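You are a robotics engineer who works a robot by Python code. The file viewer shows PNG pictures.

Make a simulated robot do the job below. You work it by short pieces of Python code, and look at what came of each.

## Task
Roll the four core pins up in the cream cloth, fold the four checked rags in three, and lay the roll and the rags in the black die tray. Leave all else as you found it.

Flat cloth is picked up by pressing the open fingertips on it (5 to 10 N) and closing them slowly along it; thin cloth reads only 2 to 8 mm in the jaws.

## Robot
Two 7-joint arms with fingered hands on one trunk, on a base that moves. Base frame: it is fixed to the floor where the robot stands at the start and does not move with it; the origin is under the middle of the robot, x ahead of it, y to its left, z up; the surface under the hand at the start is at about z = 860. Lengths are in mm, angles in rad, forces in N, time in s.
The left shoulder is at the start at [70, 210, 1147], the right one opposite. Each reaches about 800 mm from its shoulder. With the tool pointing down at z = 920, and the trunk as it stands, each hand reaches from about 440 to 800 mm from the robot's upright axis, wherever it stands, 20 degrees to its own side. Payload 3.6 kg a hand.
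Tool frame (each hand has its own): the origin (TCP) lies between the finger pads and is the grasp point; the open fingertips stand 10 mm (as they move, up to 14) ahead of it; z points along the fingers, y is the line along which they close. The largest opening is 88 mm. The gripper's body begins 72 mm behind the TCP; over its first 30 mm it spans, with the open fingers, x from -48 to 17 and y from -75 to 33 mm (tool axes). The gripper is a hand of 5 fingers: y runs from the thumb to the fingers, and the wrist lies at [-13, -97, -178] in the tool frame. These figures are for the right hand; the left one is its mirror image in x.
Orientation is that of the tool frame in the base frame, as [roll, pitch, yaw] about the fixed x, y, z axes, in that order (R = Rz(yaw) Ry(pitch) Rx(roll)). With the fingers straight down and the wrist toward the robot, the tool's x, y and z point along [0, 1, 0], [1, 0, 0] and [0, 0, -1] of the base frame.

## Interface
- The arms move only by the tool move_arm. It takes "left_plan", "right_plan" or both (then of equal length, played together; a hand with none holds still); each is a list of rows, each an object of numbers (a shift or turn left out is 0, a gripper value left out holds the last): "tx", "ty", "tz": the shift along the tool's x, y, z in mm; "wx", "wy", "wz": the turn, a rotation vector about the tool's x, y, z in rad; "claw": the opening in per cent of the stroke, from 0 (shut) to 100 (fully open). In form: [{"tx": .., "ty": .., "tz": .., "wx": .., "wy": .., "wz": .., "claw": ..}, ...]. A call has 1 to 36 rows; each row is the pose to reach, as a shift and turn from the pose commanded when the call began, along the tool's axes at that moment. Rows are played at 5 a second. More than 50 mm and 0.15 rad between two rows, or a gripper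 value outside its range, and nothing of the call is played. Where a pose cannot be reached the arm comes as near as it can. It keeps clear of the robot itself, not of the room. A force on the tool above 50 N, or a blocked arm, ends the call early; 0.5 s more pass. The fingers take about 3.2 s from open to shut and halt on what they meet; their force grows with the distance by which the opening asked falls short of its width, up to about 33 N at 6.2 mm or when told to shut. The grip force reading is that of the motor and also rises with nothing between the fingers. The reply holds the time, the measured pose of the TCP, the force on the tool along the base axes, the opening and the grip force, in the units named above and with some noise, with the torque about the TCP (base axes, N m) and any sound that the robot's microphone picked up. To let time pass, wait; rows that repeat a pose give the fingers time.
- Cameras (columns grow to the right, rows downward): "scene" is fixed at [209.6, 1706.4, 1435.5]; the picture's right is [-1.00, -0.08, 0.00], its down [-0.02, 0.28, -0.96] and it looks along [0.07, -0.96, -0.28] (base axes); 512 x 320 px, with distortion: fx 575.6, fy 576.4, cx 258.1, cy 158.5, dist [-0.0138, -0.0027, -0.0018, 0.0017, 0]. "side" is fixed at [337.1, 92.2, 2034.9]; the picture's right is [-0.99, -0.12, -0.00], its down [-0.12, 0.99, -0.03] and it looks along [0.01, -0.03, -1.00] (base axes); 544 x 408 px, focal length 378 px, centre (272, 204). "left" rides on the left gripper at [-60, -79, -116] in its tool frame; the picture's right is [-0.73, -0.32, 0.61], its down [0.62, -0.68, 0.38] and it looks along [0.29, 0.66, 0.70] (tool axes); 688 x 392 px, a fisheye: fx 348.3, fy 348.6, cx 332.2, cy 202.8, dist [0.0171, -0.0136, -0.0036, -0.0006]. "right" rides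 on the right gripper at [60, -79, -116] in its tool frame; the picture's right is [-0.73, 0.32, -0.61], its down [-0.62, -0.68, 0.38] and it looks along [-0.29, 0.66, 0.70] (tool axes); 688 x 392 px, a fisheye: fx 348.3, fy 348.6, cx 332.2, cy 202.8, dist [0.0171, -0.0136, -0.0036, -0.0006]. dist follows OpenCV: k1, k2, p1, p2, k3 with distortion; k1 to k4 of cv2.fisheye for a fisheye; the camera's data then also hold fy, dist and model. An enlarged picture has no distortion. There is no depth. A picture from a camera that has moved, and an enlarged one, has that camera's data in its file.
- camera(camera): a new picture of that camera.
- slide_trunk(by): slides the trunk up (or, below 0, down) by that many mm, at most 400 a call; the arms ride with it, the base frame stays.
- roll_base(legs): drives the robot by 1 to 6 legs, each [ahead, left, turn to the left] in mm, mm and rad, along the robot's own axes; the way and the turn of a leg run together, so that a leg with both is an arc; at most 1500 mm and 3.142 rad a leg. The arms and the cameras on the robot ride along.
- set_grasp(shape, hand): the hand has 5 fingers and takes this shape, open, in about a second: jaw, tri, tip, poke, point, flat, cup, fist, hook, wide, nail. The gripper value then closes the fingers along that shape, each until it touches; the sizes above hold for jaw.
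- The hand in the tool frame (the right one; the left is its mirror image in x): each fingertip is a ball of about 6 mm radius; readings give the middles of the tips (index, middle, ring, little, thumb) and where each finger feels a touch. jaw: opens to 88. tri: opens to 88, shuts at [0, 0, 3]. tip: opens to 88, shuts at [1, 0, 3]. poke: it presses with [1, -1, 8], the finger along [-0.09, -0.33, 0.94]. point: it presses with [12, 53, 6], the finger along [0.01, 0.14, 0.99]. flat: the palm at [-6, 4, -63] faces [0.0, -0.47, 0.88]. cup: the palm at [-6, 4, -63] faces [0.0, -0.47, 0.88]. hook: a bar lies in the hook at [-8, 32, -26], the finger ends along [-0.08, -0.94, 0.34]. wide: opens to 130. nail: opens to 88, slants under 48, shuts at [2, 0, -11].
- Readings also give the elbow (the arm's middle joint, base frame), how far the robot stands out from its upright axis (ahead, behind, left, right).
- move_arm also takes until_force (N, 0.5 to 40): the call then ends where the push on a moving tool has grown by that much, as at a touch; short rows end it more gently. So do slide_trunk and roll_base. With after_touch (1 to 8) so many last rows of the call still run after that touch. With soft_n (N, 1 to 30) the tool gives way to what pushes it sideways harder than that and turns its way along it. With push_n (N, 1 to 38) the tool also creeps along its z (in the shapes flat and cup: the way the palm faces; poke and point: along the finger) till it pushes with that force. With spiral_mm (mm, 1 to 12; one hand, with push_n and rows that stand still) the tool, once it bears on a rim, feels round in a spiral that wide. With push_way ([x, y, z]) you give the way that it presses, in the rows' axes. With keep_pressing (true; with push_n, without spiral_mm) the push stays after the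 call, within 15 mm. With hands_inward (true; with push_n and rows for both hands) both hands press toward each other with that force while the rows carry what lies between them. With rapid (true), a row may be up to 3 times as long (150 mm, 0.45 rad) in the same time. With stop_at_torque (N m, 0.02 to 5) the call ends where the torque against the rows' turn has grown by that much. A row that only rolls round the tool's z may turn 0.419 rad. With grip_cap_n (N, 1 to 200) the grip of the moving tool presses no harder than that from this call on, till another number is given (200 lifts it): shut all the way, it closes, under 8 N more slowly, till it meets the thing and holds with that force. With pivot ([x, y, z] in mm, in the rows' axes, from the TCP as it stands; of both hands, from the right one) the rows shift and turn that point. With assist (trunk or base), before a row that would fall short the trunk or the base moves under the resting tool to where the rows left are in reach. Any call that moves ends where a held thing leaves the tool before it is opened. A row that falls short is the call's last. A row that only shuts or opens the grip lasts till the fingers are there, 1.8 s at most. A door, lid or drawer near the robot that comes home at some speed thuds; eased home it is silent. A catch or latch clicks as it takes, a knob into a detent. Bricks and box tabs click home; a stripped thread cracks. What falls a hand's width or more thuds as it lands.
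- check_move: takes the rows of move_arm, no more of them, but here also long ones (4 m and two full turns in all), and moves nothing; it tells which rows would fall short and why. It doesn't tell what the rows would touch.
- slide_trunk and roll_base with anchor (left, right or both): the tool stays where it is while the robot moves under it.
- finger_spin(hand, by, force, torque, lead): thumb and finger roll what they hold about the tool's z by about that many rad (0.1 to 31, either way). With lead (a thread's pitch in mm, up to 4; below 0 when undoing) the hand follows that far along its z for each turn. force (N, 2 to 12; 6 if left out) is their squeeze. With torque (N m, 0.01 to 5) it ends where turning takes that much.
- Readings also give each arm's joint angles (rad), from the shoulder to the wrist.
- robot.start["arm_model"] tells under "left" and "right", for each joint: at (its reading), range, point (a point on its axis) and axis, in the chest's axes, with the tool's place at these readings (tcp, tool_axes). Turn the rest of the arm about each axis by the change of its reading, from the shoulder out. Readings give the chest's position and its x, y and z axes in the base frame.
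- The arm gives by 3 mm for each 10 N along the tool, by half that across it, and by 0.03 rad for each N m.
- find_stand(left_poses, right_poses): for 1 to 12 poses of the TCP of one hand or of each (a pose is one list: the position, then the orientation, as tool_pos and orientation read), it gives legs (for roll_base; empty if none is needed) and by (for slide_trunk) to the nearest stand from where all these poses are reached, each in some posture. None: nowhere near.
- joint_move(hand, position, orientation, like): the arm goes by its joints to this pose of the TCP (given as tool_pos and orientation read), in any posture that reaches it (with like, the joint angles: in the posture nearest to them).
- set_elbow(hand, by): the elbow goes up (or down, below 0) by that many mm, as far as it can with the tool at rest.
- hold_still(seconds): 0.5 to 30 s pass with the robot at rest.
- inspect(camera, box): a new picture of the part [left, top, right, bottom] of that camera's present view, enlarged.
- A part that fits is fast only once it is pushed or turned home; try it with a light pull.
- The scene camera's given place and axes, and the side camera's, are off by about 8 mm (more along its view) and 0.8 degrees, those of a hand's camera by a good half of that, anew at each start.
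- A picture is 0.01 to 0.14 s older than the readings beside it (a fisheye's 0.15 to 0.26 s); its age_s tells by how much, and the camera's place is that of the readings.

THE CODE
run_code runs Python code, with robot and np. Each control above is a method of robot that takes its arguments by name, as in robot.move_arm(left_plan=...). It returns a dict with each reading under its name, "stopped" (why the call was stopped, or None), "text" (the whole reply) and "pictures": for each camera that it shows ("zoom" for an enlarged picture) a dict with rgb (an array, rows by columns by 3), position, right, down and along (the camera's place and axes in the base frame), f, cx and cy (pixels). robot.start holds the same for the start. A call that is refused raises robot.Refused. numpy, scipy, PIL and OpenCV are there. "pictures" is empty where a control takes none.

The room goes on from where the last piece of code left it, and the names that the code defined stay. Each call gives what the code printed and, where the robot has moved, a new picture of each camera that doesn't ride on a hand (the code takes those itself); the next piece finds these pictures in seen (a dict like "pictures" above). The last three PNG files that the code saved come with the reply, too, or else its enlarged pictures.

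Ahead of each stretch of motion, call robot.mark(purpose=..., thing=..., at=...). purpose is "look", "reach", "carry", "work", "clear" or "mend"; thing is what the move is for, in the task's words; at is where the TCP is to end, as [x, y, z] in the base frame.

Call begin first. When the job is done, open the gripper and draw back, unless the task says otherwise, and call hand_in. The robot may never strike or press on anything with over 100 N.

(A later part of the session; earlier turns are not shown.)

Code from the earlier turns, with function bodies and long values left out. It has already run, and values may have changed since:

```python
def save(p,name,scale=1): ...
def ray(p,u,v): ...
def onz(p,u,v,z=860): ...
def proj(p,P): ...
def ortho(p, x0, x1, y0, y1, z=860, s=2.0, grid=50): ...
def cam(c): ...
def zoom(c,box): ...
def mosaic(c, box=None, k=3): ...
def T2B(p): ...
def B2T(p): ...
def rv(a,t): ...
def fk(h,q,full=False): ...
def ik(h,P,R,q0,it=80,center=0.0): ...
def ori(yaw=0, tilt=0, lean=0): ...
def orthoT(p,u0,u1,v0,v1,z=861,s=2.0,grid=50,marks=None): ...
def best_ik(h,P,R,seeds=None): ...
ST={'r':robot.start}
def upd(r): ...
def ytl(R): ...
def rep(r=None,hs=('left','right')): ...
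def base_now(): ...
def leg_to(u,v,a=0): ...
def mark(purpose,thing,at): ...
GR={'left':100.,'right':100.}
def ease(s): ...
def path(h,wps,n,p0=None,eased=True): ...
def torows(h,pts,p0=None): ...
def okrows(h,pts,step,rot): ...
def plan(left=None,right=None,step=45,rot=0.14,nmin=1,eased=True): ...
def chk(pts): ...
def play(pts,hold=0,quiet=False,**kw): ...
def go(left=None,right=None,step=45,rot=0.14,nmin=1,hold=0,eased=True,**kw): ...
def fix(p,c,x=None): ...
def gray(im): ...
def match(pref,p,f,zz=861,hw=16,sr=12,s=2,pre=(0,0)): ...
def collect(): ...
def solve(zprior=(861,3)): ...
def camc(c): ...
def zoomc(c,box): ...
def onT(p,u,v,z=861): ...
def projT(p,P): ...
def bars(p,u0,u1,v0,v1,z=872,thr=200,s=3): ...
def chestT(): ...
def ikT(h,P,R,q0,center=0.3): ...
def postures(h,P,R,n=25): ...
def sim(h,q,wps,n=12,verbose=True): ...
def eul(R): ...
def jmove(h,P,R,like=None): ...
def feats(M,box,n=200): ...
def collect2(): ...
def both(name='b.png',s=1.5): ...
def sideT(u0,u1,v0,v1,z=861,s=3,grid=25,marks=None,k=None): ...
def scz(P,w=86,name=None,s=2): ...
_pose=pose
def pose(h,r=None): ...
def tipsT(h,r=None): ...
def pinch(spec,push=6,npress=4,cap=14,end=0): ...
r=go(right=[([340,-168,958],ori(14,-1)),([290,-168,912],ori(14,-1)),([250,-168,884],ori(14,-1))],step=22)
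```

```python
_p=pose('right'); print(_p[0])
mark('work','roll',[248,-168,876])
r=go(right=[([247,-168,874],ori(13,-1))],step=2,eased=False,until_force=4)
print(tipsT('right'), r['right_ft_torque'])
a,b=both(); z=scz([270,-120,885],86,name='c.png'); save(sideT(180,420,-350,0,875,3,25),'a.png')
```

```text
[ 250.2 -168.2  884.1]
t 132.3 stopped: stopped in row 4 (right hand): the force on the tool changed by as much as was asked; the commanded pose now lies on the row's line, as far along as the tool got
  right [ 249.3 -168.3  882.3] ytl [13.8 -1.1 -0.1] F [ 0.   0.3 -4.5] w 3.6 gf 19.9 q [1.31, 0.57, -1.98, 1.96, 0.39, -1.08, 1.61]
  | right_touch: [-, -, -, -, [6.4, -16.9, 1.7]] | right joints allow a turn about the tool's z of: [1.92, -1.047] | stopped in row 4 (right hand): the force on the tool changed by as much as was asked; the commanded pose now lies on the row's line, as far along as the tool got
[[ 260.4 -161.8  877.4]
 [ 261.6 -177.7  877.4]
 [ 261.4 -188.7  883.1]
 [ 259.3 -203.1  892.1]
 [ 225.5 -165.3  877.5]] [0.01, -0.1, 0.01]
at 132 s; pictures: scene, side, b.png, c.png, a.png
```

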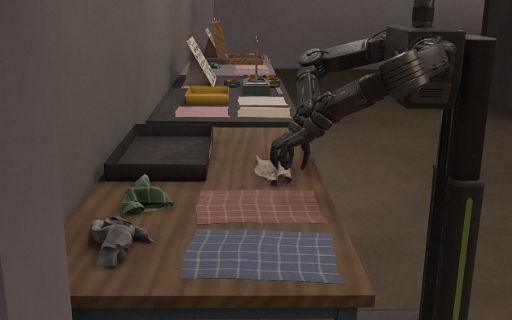

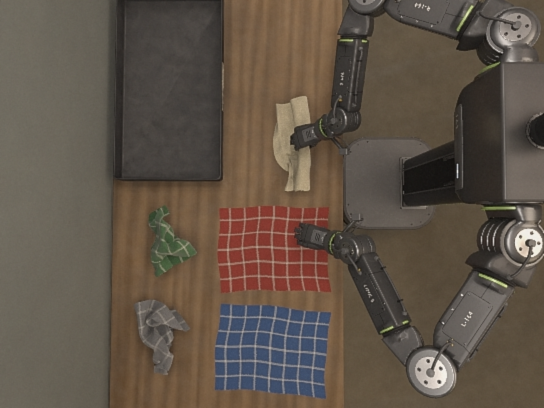

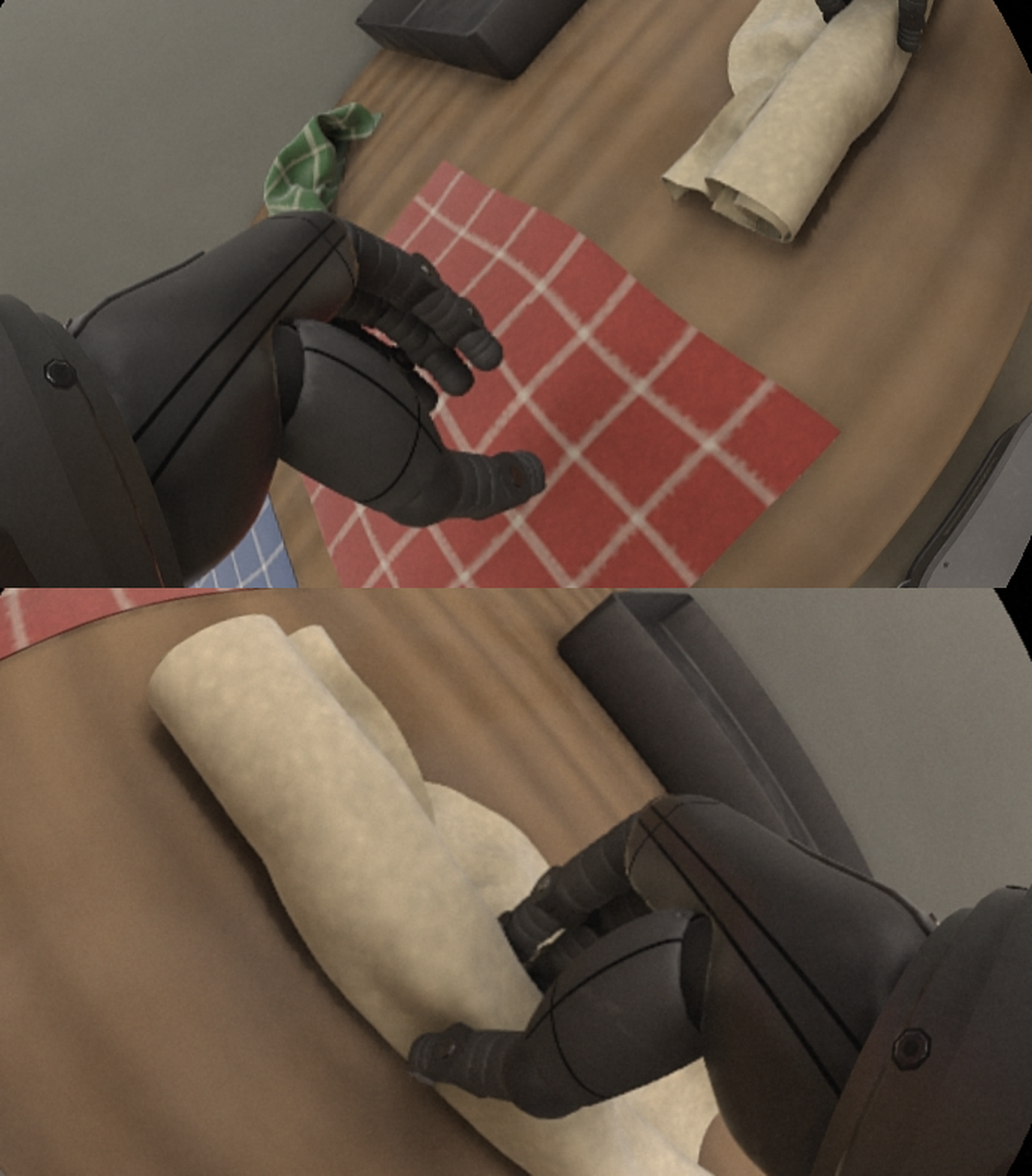

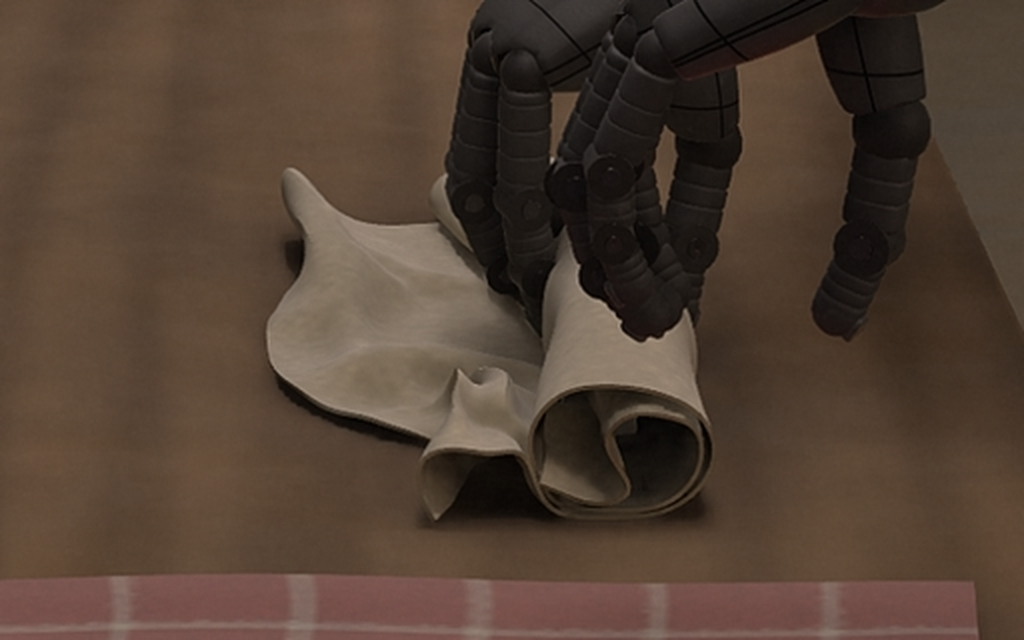

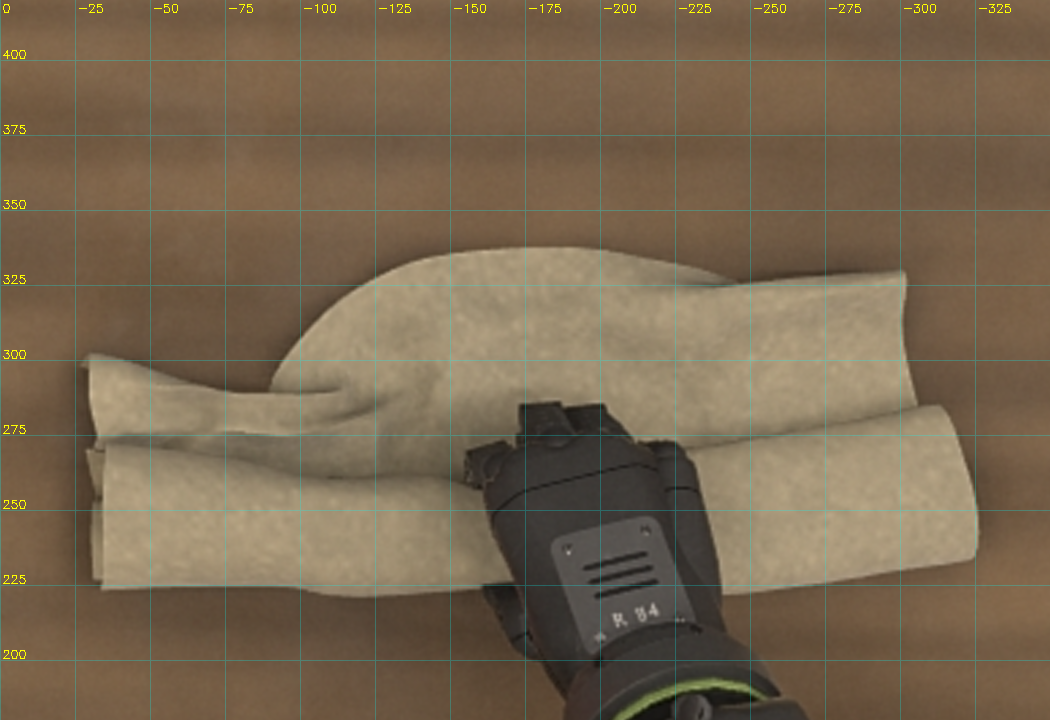

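```python
def rollpath(h,ang,du,zs,n,claw=None):
    p,R=pose(h); out=[]
    for k in range(1,n+1):
        s=k/n
        out.append((np.array([p[0]+du*s,p[1],np.interp(s,np.linspace(0,1,len(zs)+1),[p[2]]+list(zs))]),rv([0,1,0],np.radians(ang*s))@R,GR[h] if claw is None else claw))
    return out
for ang in (60,70,80):
    chk({'right':rollpath('right',ang,ang*0.42,[885,887,889],11)})
```

```text
check: every row is in reach
right fingertips at the last pose, as now bent (base frame): [[293.0, -128.0, 876.0], [295.0, -144.0, 876.0], [301.0, -155.0, 878.0], [309.0, -168.0, 885.0], [276.0, -134.0, 907.0]]
check: right hand would fall short: row 11 (row 11: joint 6 at its end (1 is at the shoulder); short by 2.0 mm and 0.105 rad; no clear posture reaches the last pose from here; it does with the base 100.0 mm ahead and 0.0 to the left; it does with the tool turned by [0.192, -0.244, -0.419] rad about the base axes; with assist the robot looks for a place from which the rows are in reach)
right fingertips at the last pose, as now bent (base frame): [[295.0, -128.0, 876.0], [297.0, -144.0, 876.0], [303.0, -155.0, 877.0], [313.0, -168.0, 883.0], [284.0, -134.0, 909.0]]
check: right hand would fall short: row 10, 11 (row 10: joint 6 at its end (1 is at the shoulder); short by 3.0 mm and 0.14 rad; no clear posture reaches the last pose from here; it does with the base 100.0 mm ahead and 0.0 to the left and the trunk moved by -150.0; it does with the tool turned by [0.087, -0.506, -0.122] rad about the base axes; with assist the robot looks for a place from which the rows are in reach)
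right fingertips at the last pose, as now bent (base frame): [[297.0, -127.0, 876.0], [299.0, -144.0, 876.0], [305.0, -154.0, 876.0], [316.0, -167.0, 881.0], [292.0, -133.0, 911.0]]
at 132 s; pictures: scene, side
```

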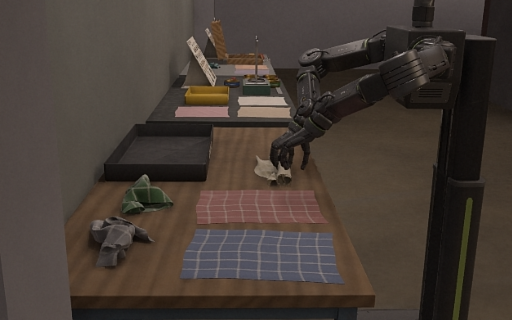

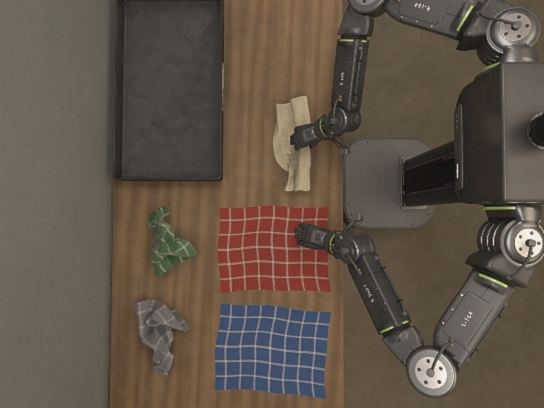

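```python
mark('work','roll',[271,-168,886])
r=play({'right':rollpath('right',60,22,[883.5,885,886],9)},hold=1)
print(tipsT('right'), r['right_ft_torque'])
a,b=both(); z=scz([280,-120,885],86,name='c.png'); save(sideT(180,420,-350,0,880,3,25),'a.png')
```

```text
t 135.1 stopped: None
  right [ 271.9 -167.7  885.2] ytl [25.1 56.  21.6] F [-0.8  1.7 -6.8] w 3.8 gf 19.8 q [1.3, 0.17, -1.85, 0.81, 1.96, -1.38, 0.4]
  | right_touch: [-, -, -, -, [6.2, -15.4, 1.2]] | right joints allow a turn about the tool's z of: [0.524, -0.524]
[[ 273.3 -161.3  873.2]
 [ 274.5 -176.5  871.8]
 [ 278.6 -188.1  875.1]
 [ 285.3 -202.5  881.5]
 [ 256.6 -164.9  902.8]] [0.01, -0.09, 0.06]
at 135 s; pictures: scene, side, b.png, c.png, a.png
```

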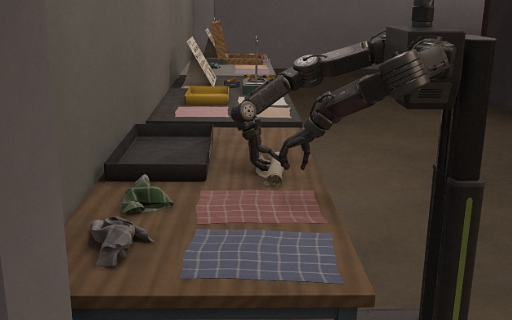

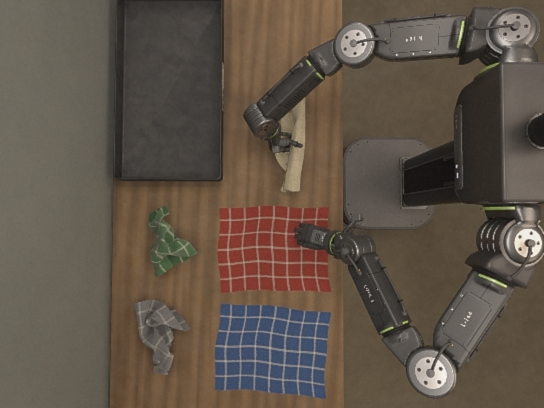

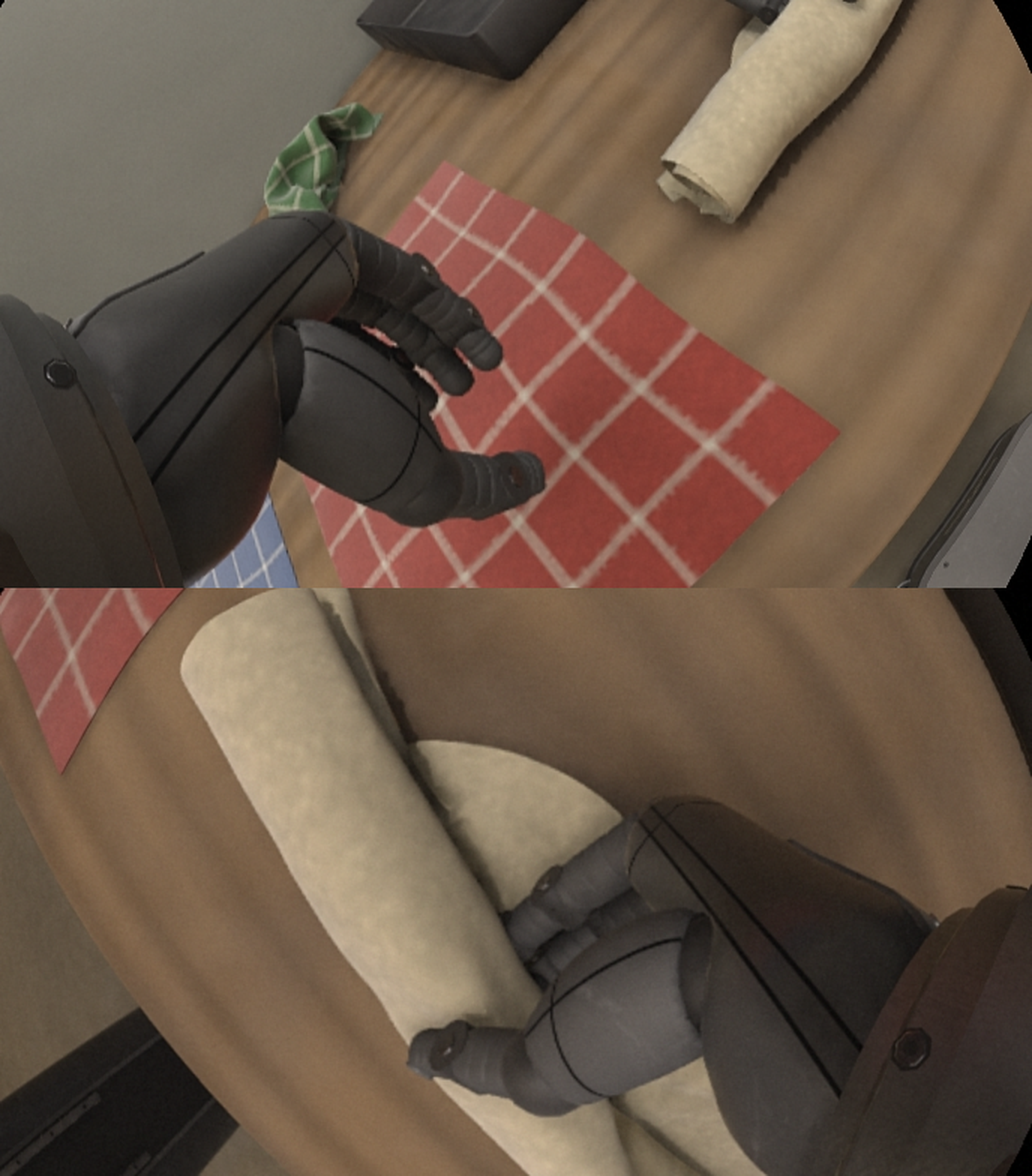

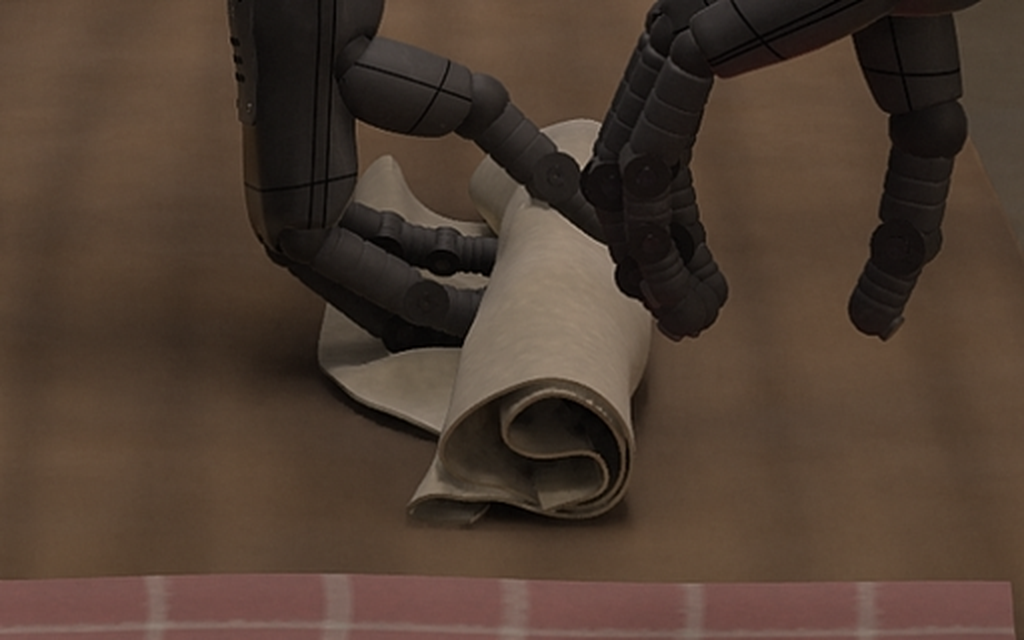

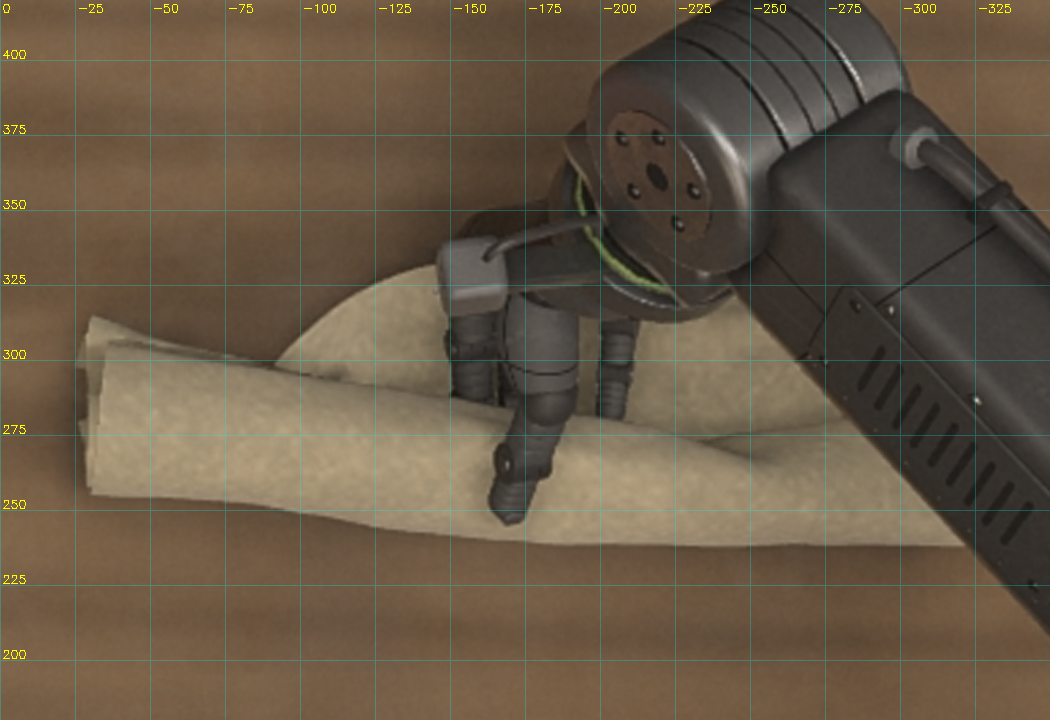

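```python
def rt(tilt,yaw): return rv([0,1,0],np.radians(tilt))@ori(yaw)
mark('work','roll',[304,-168,887])
A=lambda *x: np.array(x,float)
play({'right':[(A(272.3,-168,882.3),rt(59,14),0),(A(272.3,-168,882.3),rt(59,14),0)]},quiet=True); print(ST['r']['right_wrist_force'])
rows=[(A(273,-168,883.5),rt(55,13),20),(A(274,-168,885),rt(51,12),28),(A(275.7,-168,886.3),rt(47.5,11),32),(A(280,-168,886.3),rt(44.5,10),34),(A(285,-168,886.3),rt(41.5,9),36),(A(289.4,-168,886.3),rt(38.7,8),37),(A(296,-168,886.5),rt(35,7),39),(A(303.6,-168,887),rt(32,6),40)]
r=play({'right':rows},hold=1)
print(tipsT('right'))
a,b=both(); z=scz([290,-120,885],86,name='c.png'); save(sideT(180,420,-350,0,880,3,25),'a.png')
```

```text
[-0.3, 1.3, -0.7]
t 138.8 stopped: None
  right [ 302.8 -168.6  885.9] ytl [ 7.  32.   3.8] F [-0.5  0.8 -0.9] w 35.4 gf 0.2 q [1.51, 0.3, -2.09, 1.3, 1.62, -0.94, 0.93]
  | right joints allow a turn about the tool's z of: [1.047, -1.222]
[[ 319.  -161.3  871.1]
 [ 324.2 -175.8  869.9]
 [ 325.3 -188.4  871.6]
 [ 331.5 -200.1  878.6]
 [ 281.1 -171.5  896.9]]
at 139 s; pictures: scene, side, b.png, c.png, a.png
```

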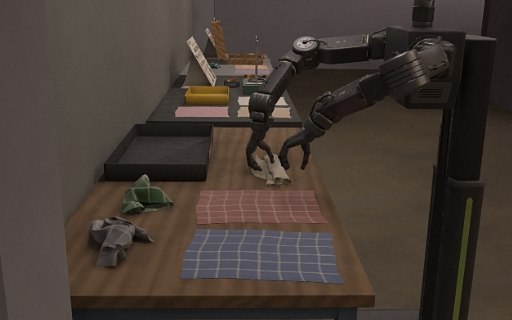

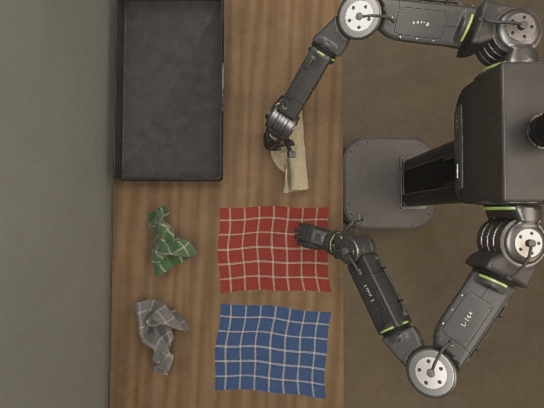

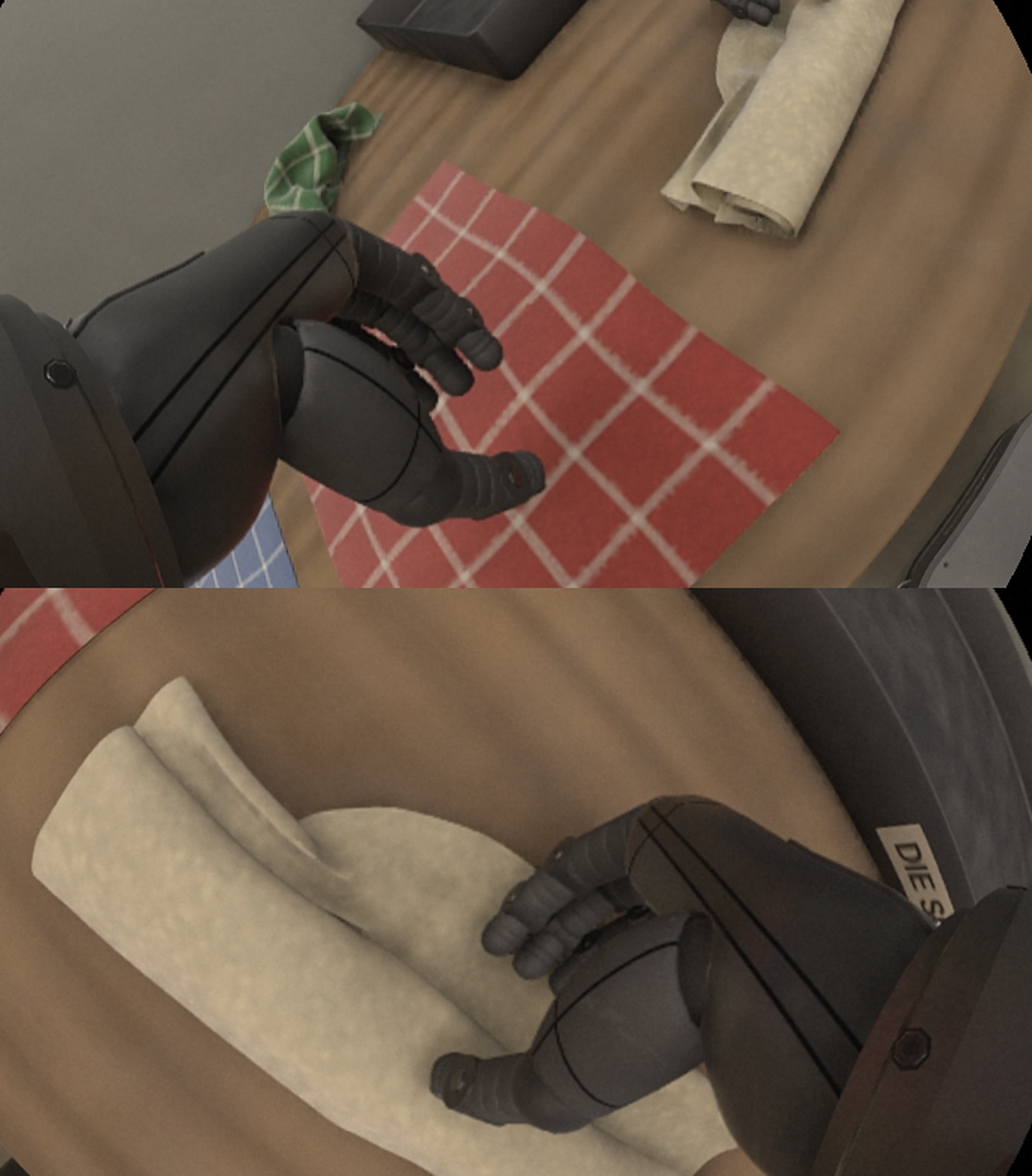

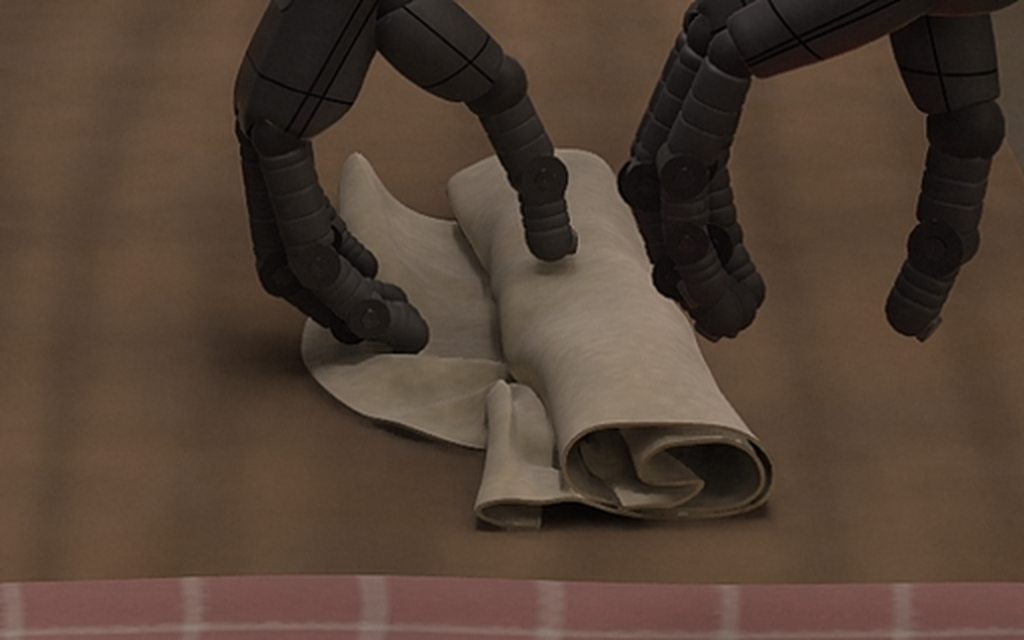

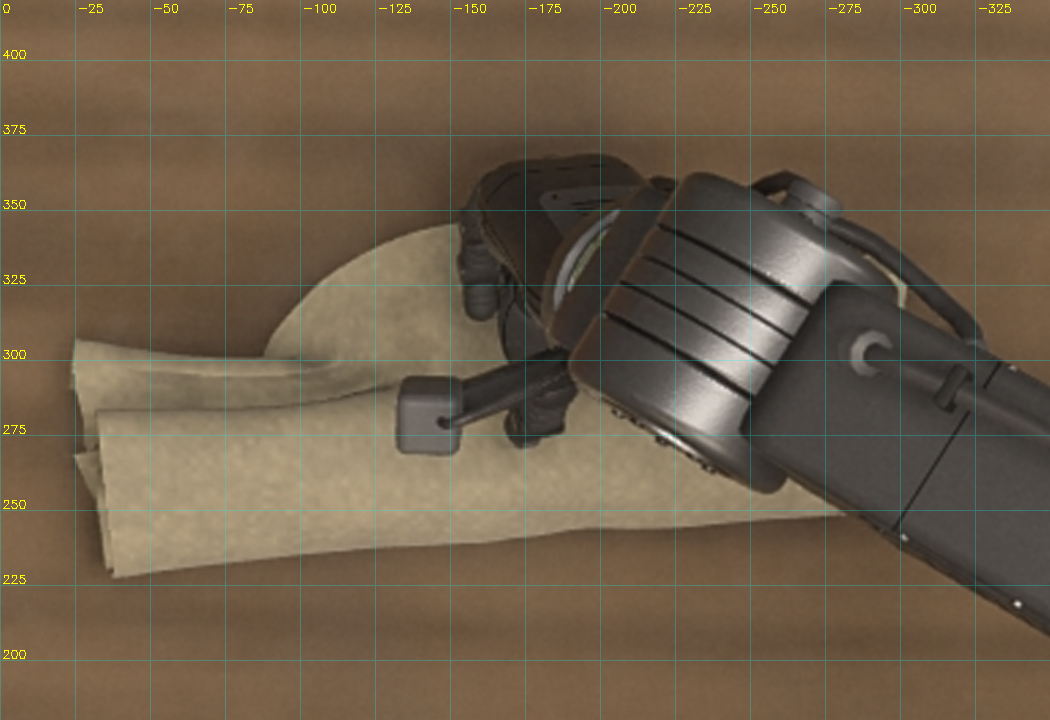

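```python
mark('work','roll',[231,-161,897])
go(right=[([296,-166,915],ori(3,25)),([250,-162,918],ori(2,17)),([231,-161,907],ori(2,15))],step=22,quiet=True)
r=go(right=[([231,-161,886],ori(2,15))],step=3,eased=False,until_force=3)
print(tipsT('right'))
a,b=both(); z=scz([290,-120,885],86,name='c.png'); save(sideT(180,420,-350,0,880,3,25),'a.png')
```

```text
t 143.0 stopped: stopped in row 5 (right hand): the force on the tool changed by as much as was asked; the commanded pose now lies on the row's line, as far along as the tool got
  right [ 231.3 -161.5  900.2] ytl [ 1.9 14.9 -0.1] F [-1.2  0.   1.2] w 33.4 gf 0.0 q [1.62, 0.38, -2.19, 1.89, 0.94, -1.01, 1.76]
  | right joints allow a turn about the tool's z of: [1.571, -0.698] | stopped in row 5 (right hand): the force on the tool changed by as much as was asked; the commanded pose now lies on the row's line, as far along as the tool got
[[ 252.6 -156.6  890.9]
 [ 253.1 -169.6  891.6]
 [ 255.6 -183.2  893.9]
 [ 258.6 -194.8  902.7]
 [ 207.1 -162.7  904.2]]
at 143 s; pictures: scene, side, b.png, c.png, a.png
```

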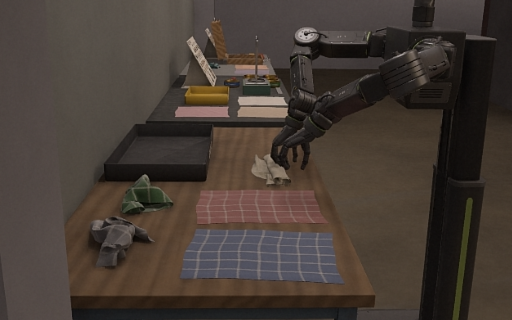

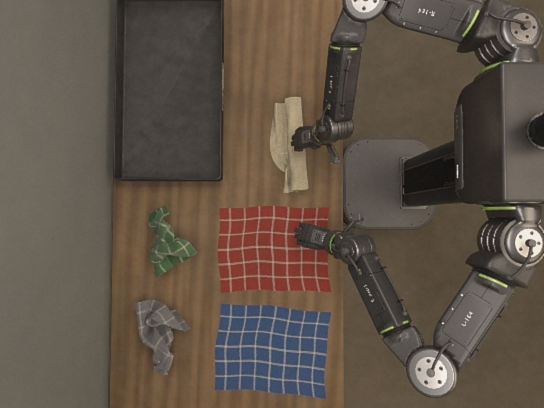

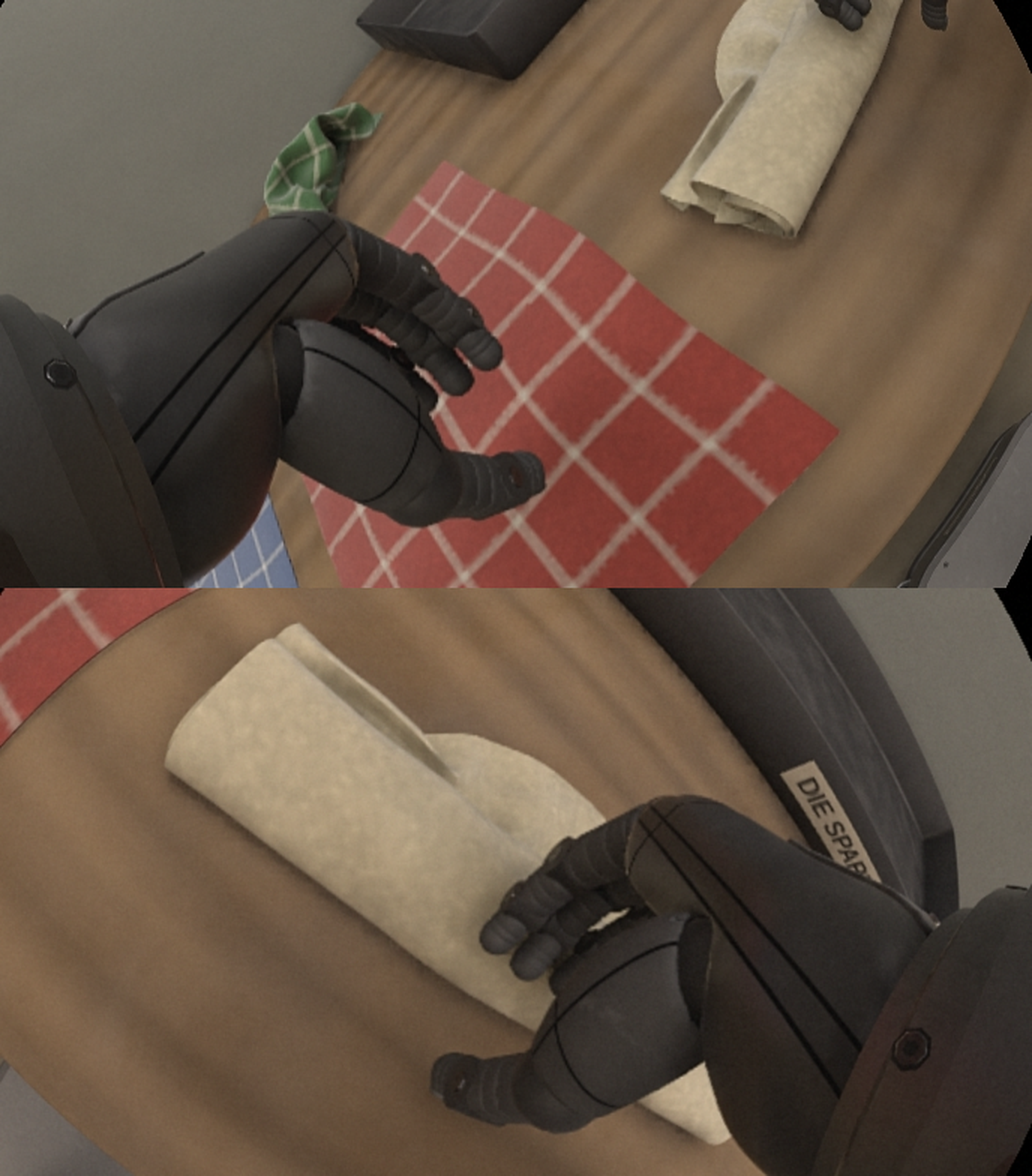

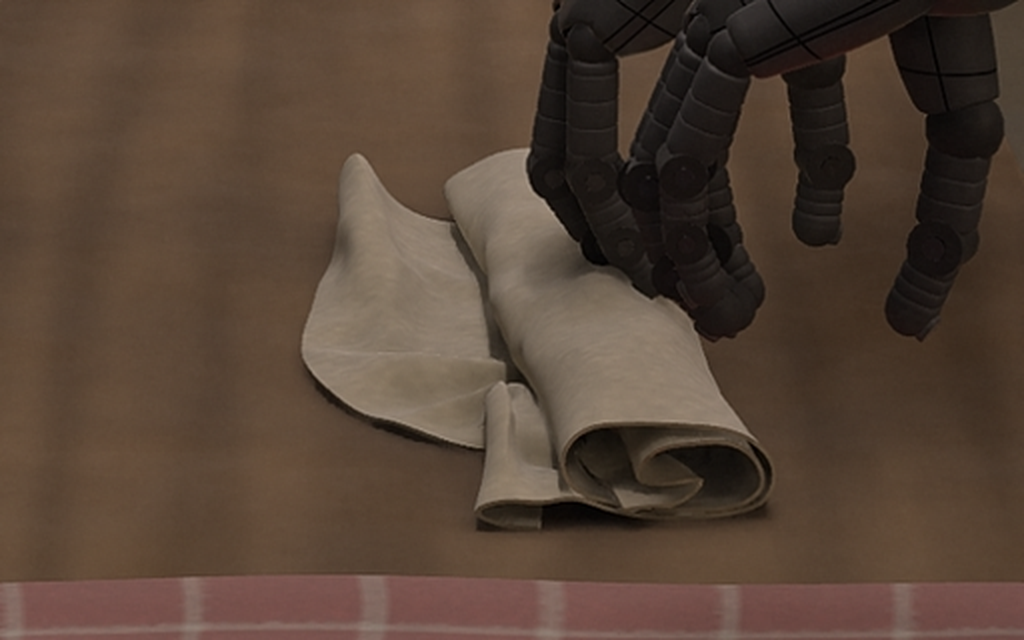

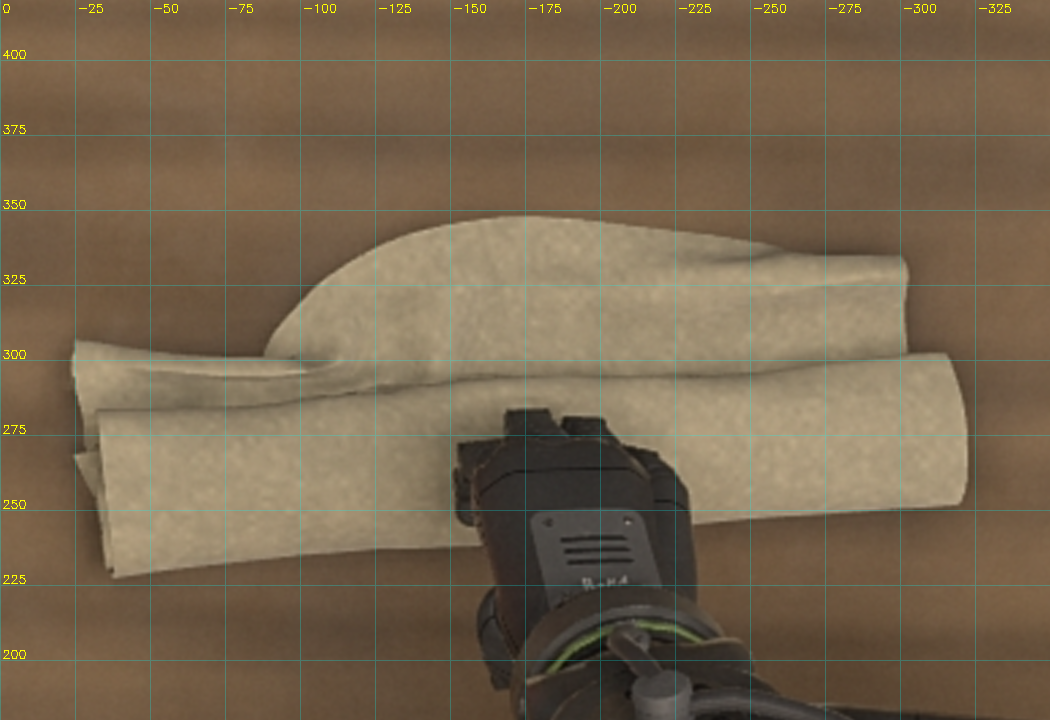

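```python
def stroke(h,du,n,push,dv=0,dz=0):
    p,R=_pose(h); rows=[(p,R,GR[h])]+[(p+np.array([du,dv,dz])*k/n,R,GR[h]) for k in range(1,n+1)]
    way=R.T@np.array([0,0,-1.])
    return play({h:rows},push_n=push,push_way=[float(x) for x in way])
mark('work','roll',[266,-161,898])
r=stroke('right',35,8,3.5)
print(tipsT('right'))
a,b=both(); z=scz([290,-120,885],86,name='c.png'); save(sideT(180,420,-350,0,880,3,25),'a.png')
```

```text
t 145.5 stopped: None
  right [ 265.2 -160.4  899.7] ytl [ 2.  14.8  0.1] F [-1.2  0.   4.2] w 35.1 gf 0.1 q [1.61, 0.37, -2.17, 1.76, 1.02, -0.96, 1.64]
  | right joints allow a turn about the tool's z of: [1.396, -0.698]
[[ 287.6 -154.1  892.2]
 [ 287.  -168.4  892.8]
 [ 289.6 -182.   895. ]
 [ 292.6 -193.6  903.8]
 [ 241.1 -161.6  905.4]]
at 146 s; pictures: scene, side, b.png, c.png, a.png
```

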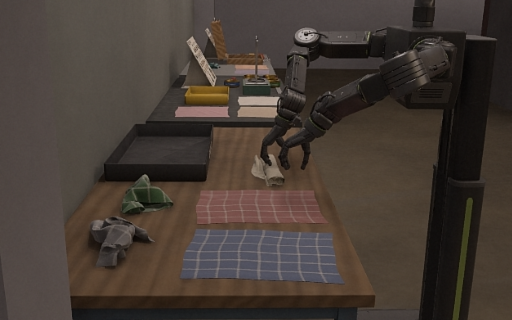

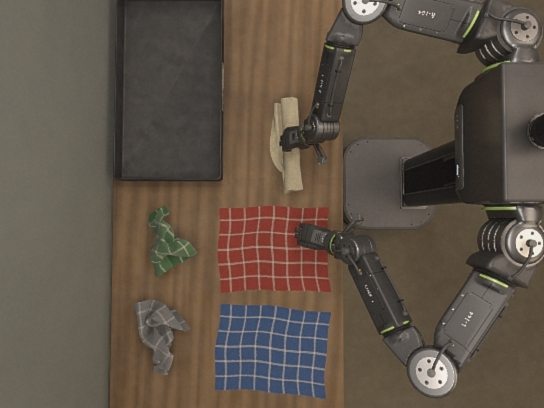

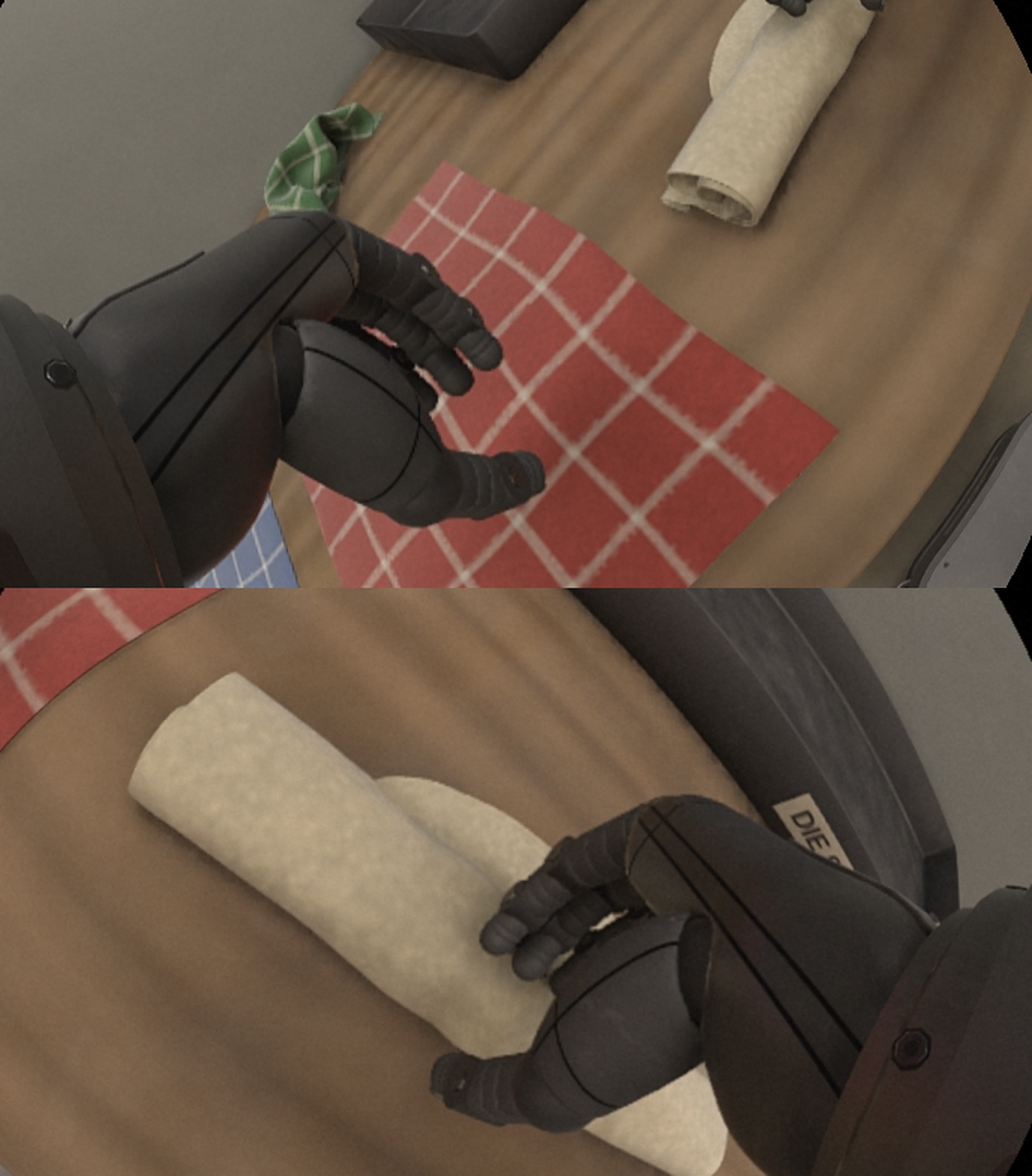

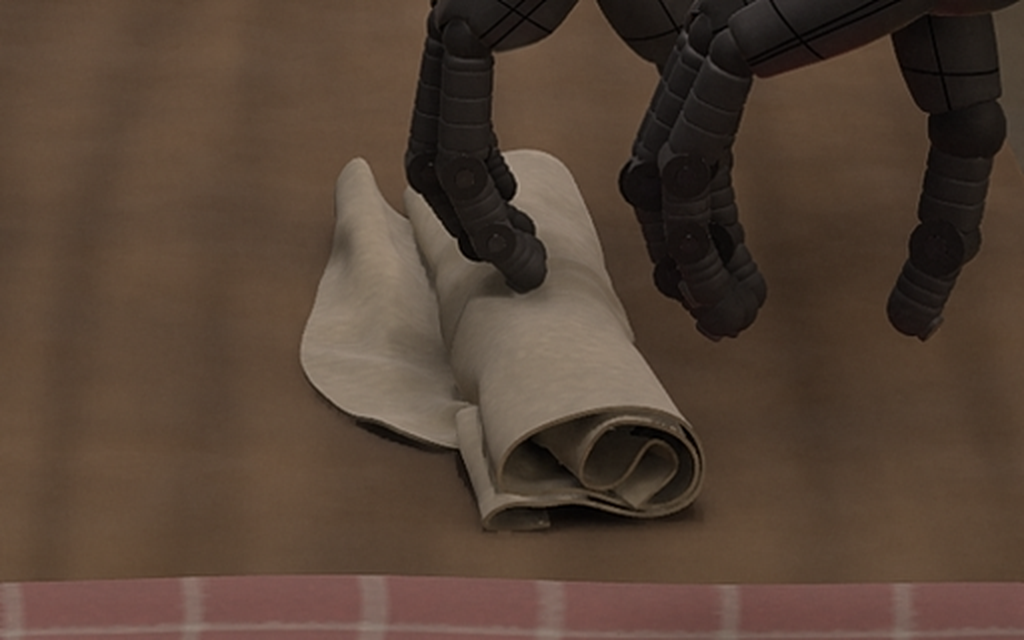

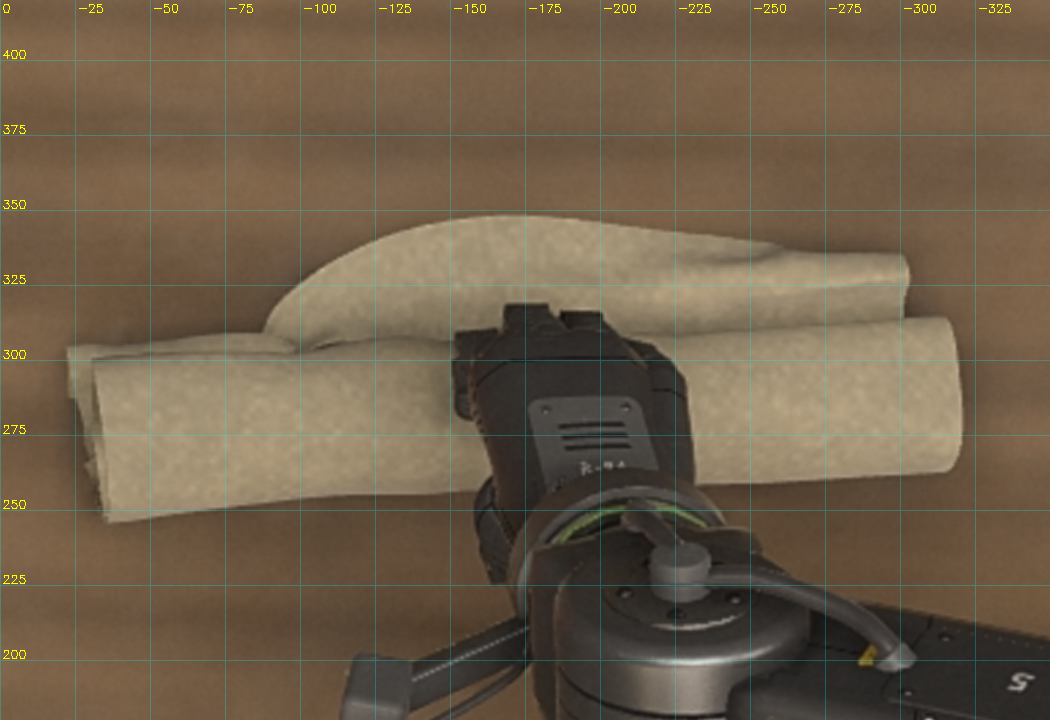

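```python
mark('work','roll',[285,-161,898])
r=stroke('right',20,4,3.5)
p,_=_pose('right')
go(right=[([p[0]-3,-161,p[2]+12],ori(2,15)),([256,-161,912],ori(2,15))],step=18,quiet=True)
z=scz([310,-120,885],86,name='c.png'); save(sideT(180,420,-350,0,880,3,25),'a.png')
```

```text
t 147.2 stopped: None
  right [ 286.3 -160.6  898.5] ytl [ 2. 15.  0.] F [-0.8  0.3 -0.8] w 33.9 gf 0.0 q [1.59, 0.35, -2.16, 1.67, 1.06, -0.94, 1.56]
  | right joints allow a turn about the tool's z of: [1.396, -0.698]
at 148 s; pictures: scene, side, c.png, a.png
```

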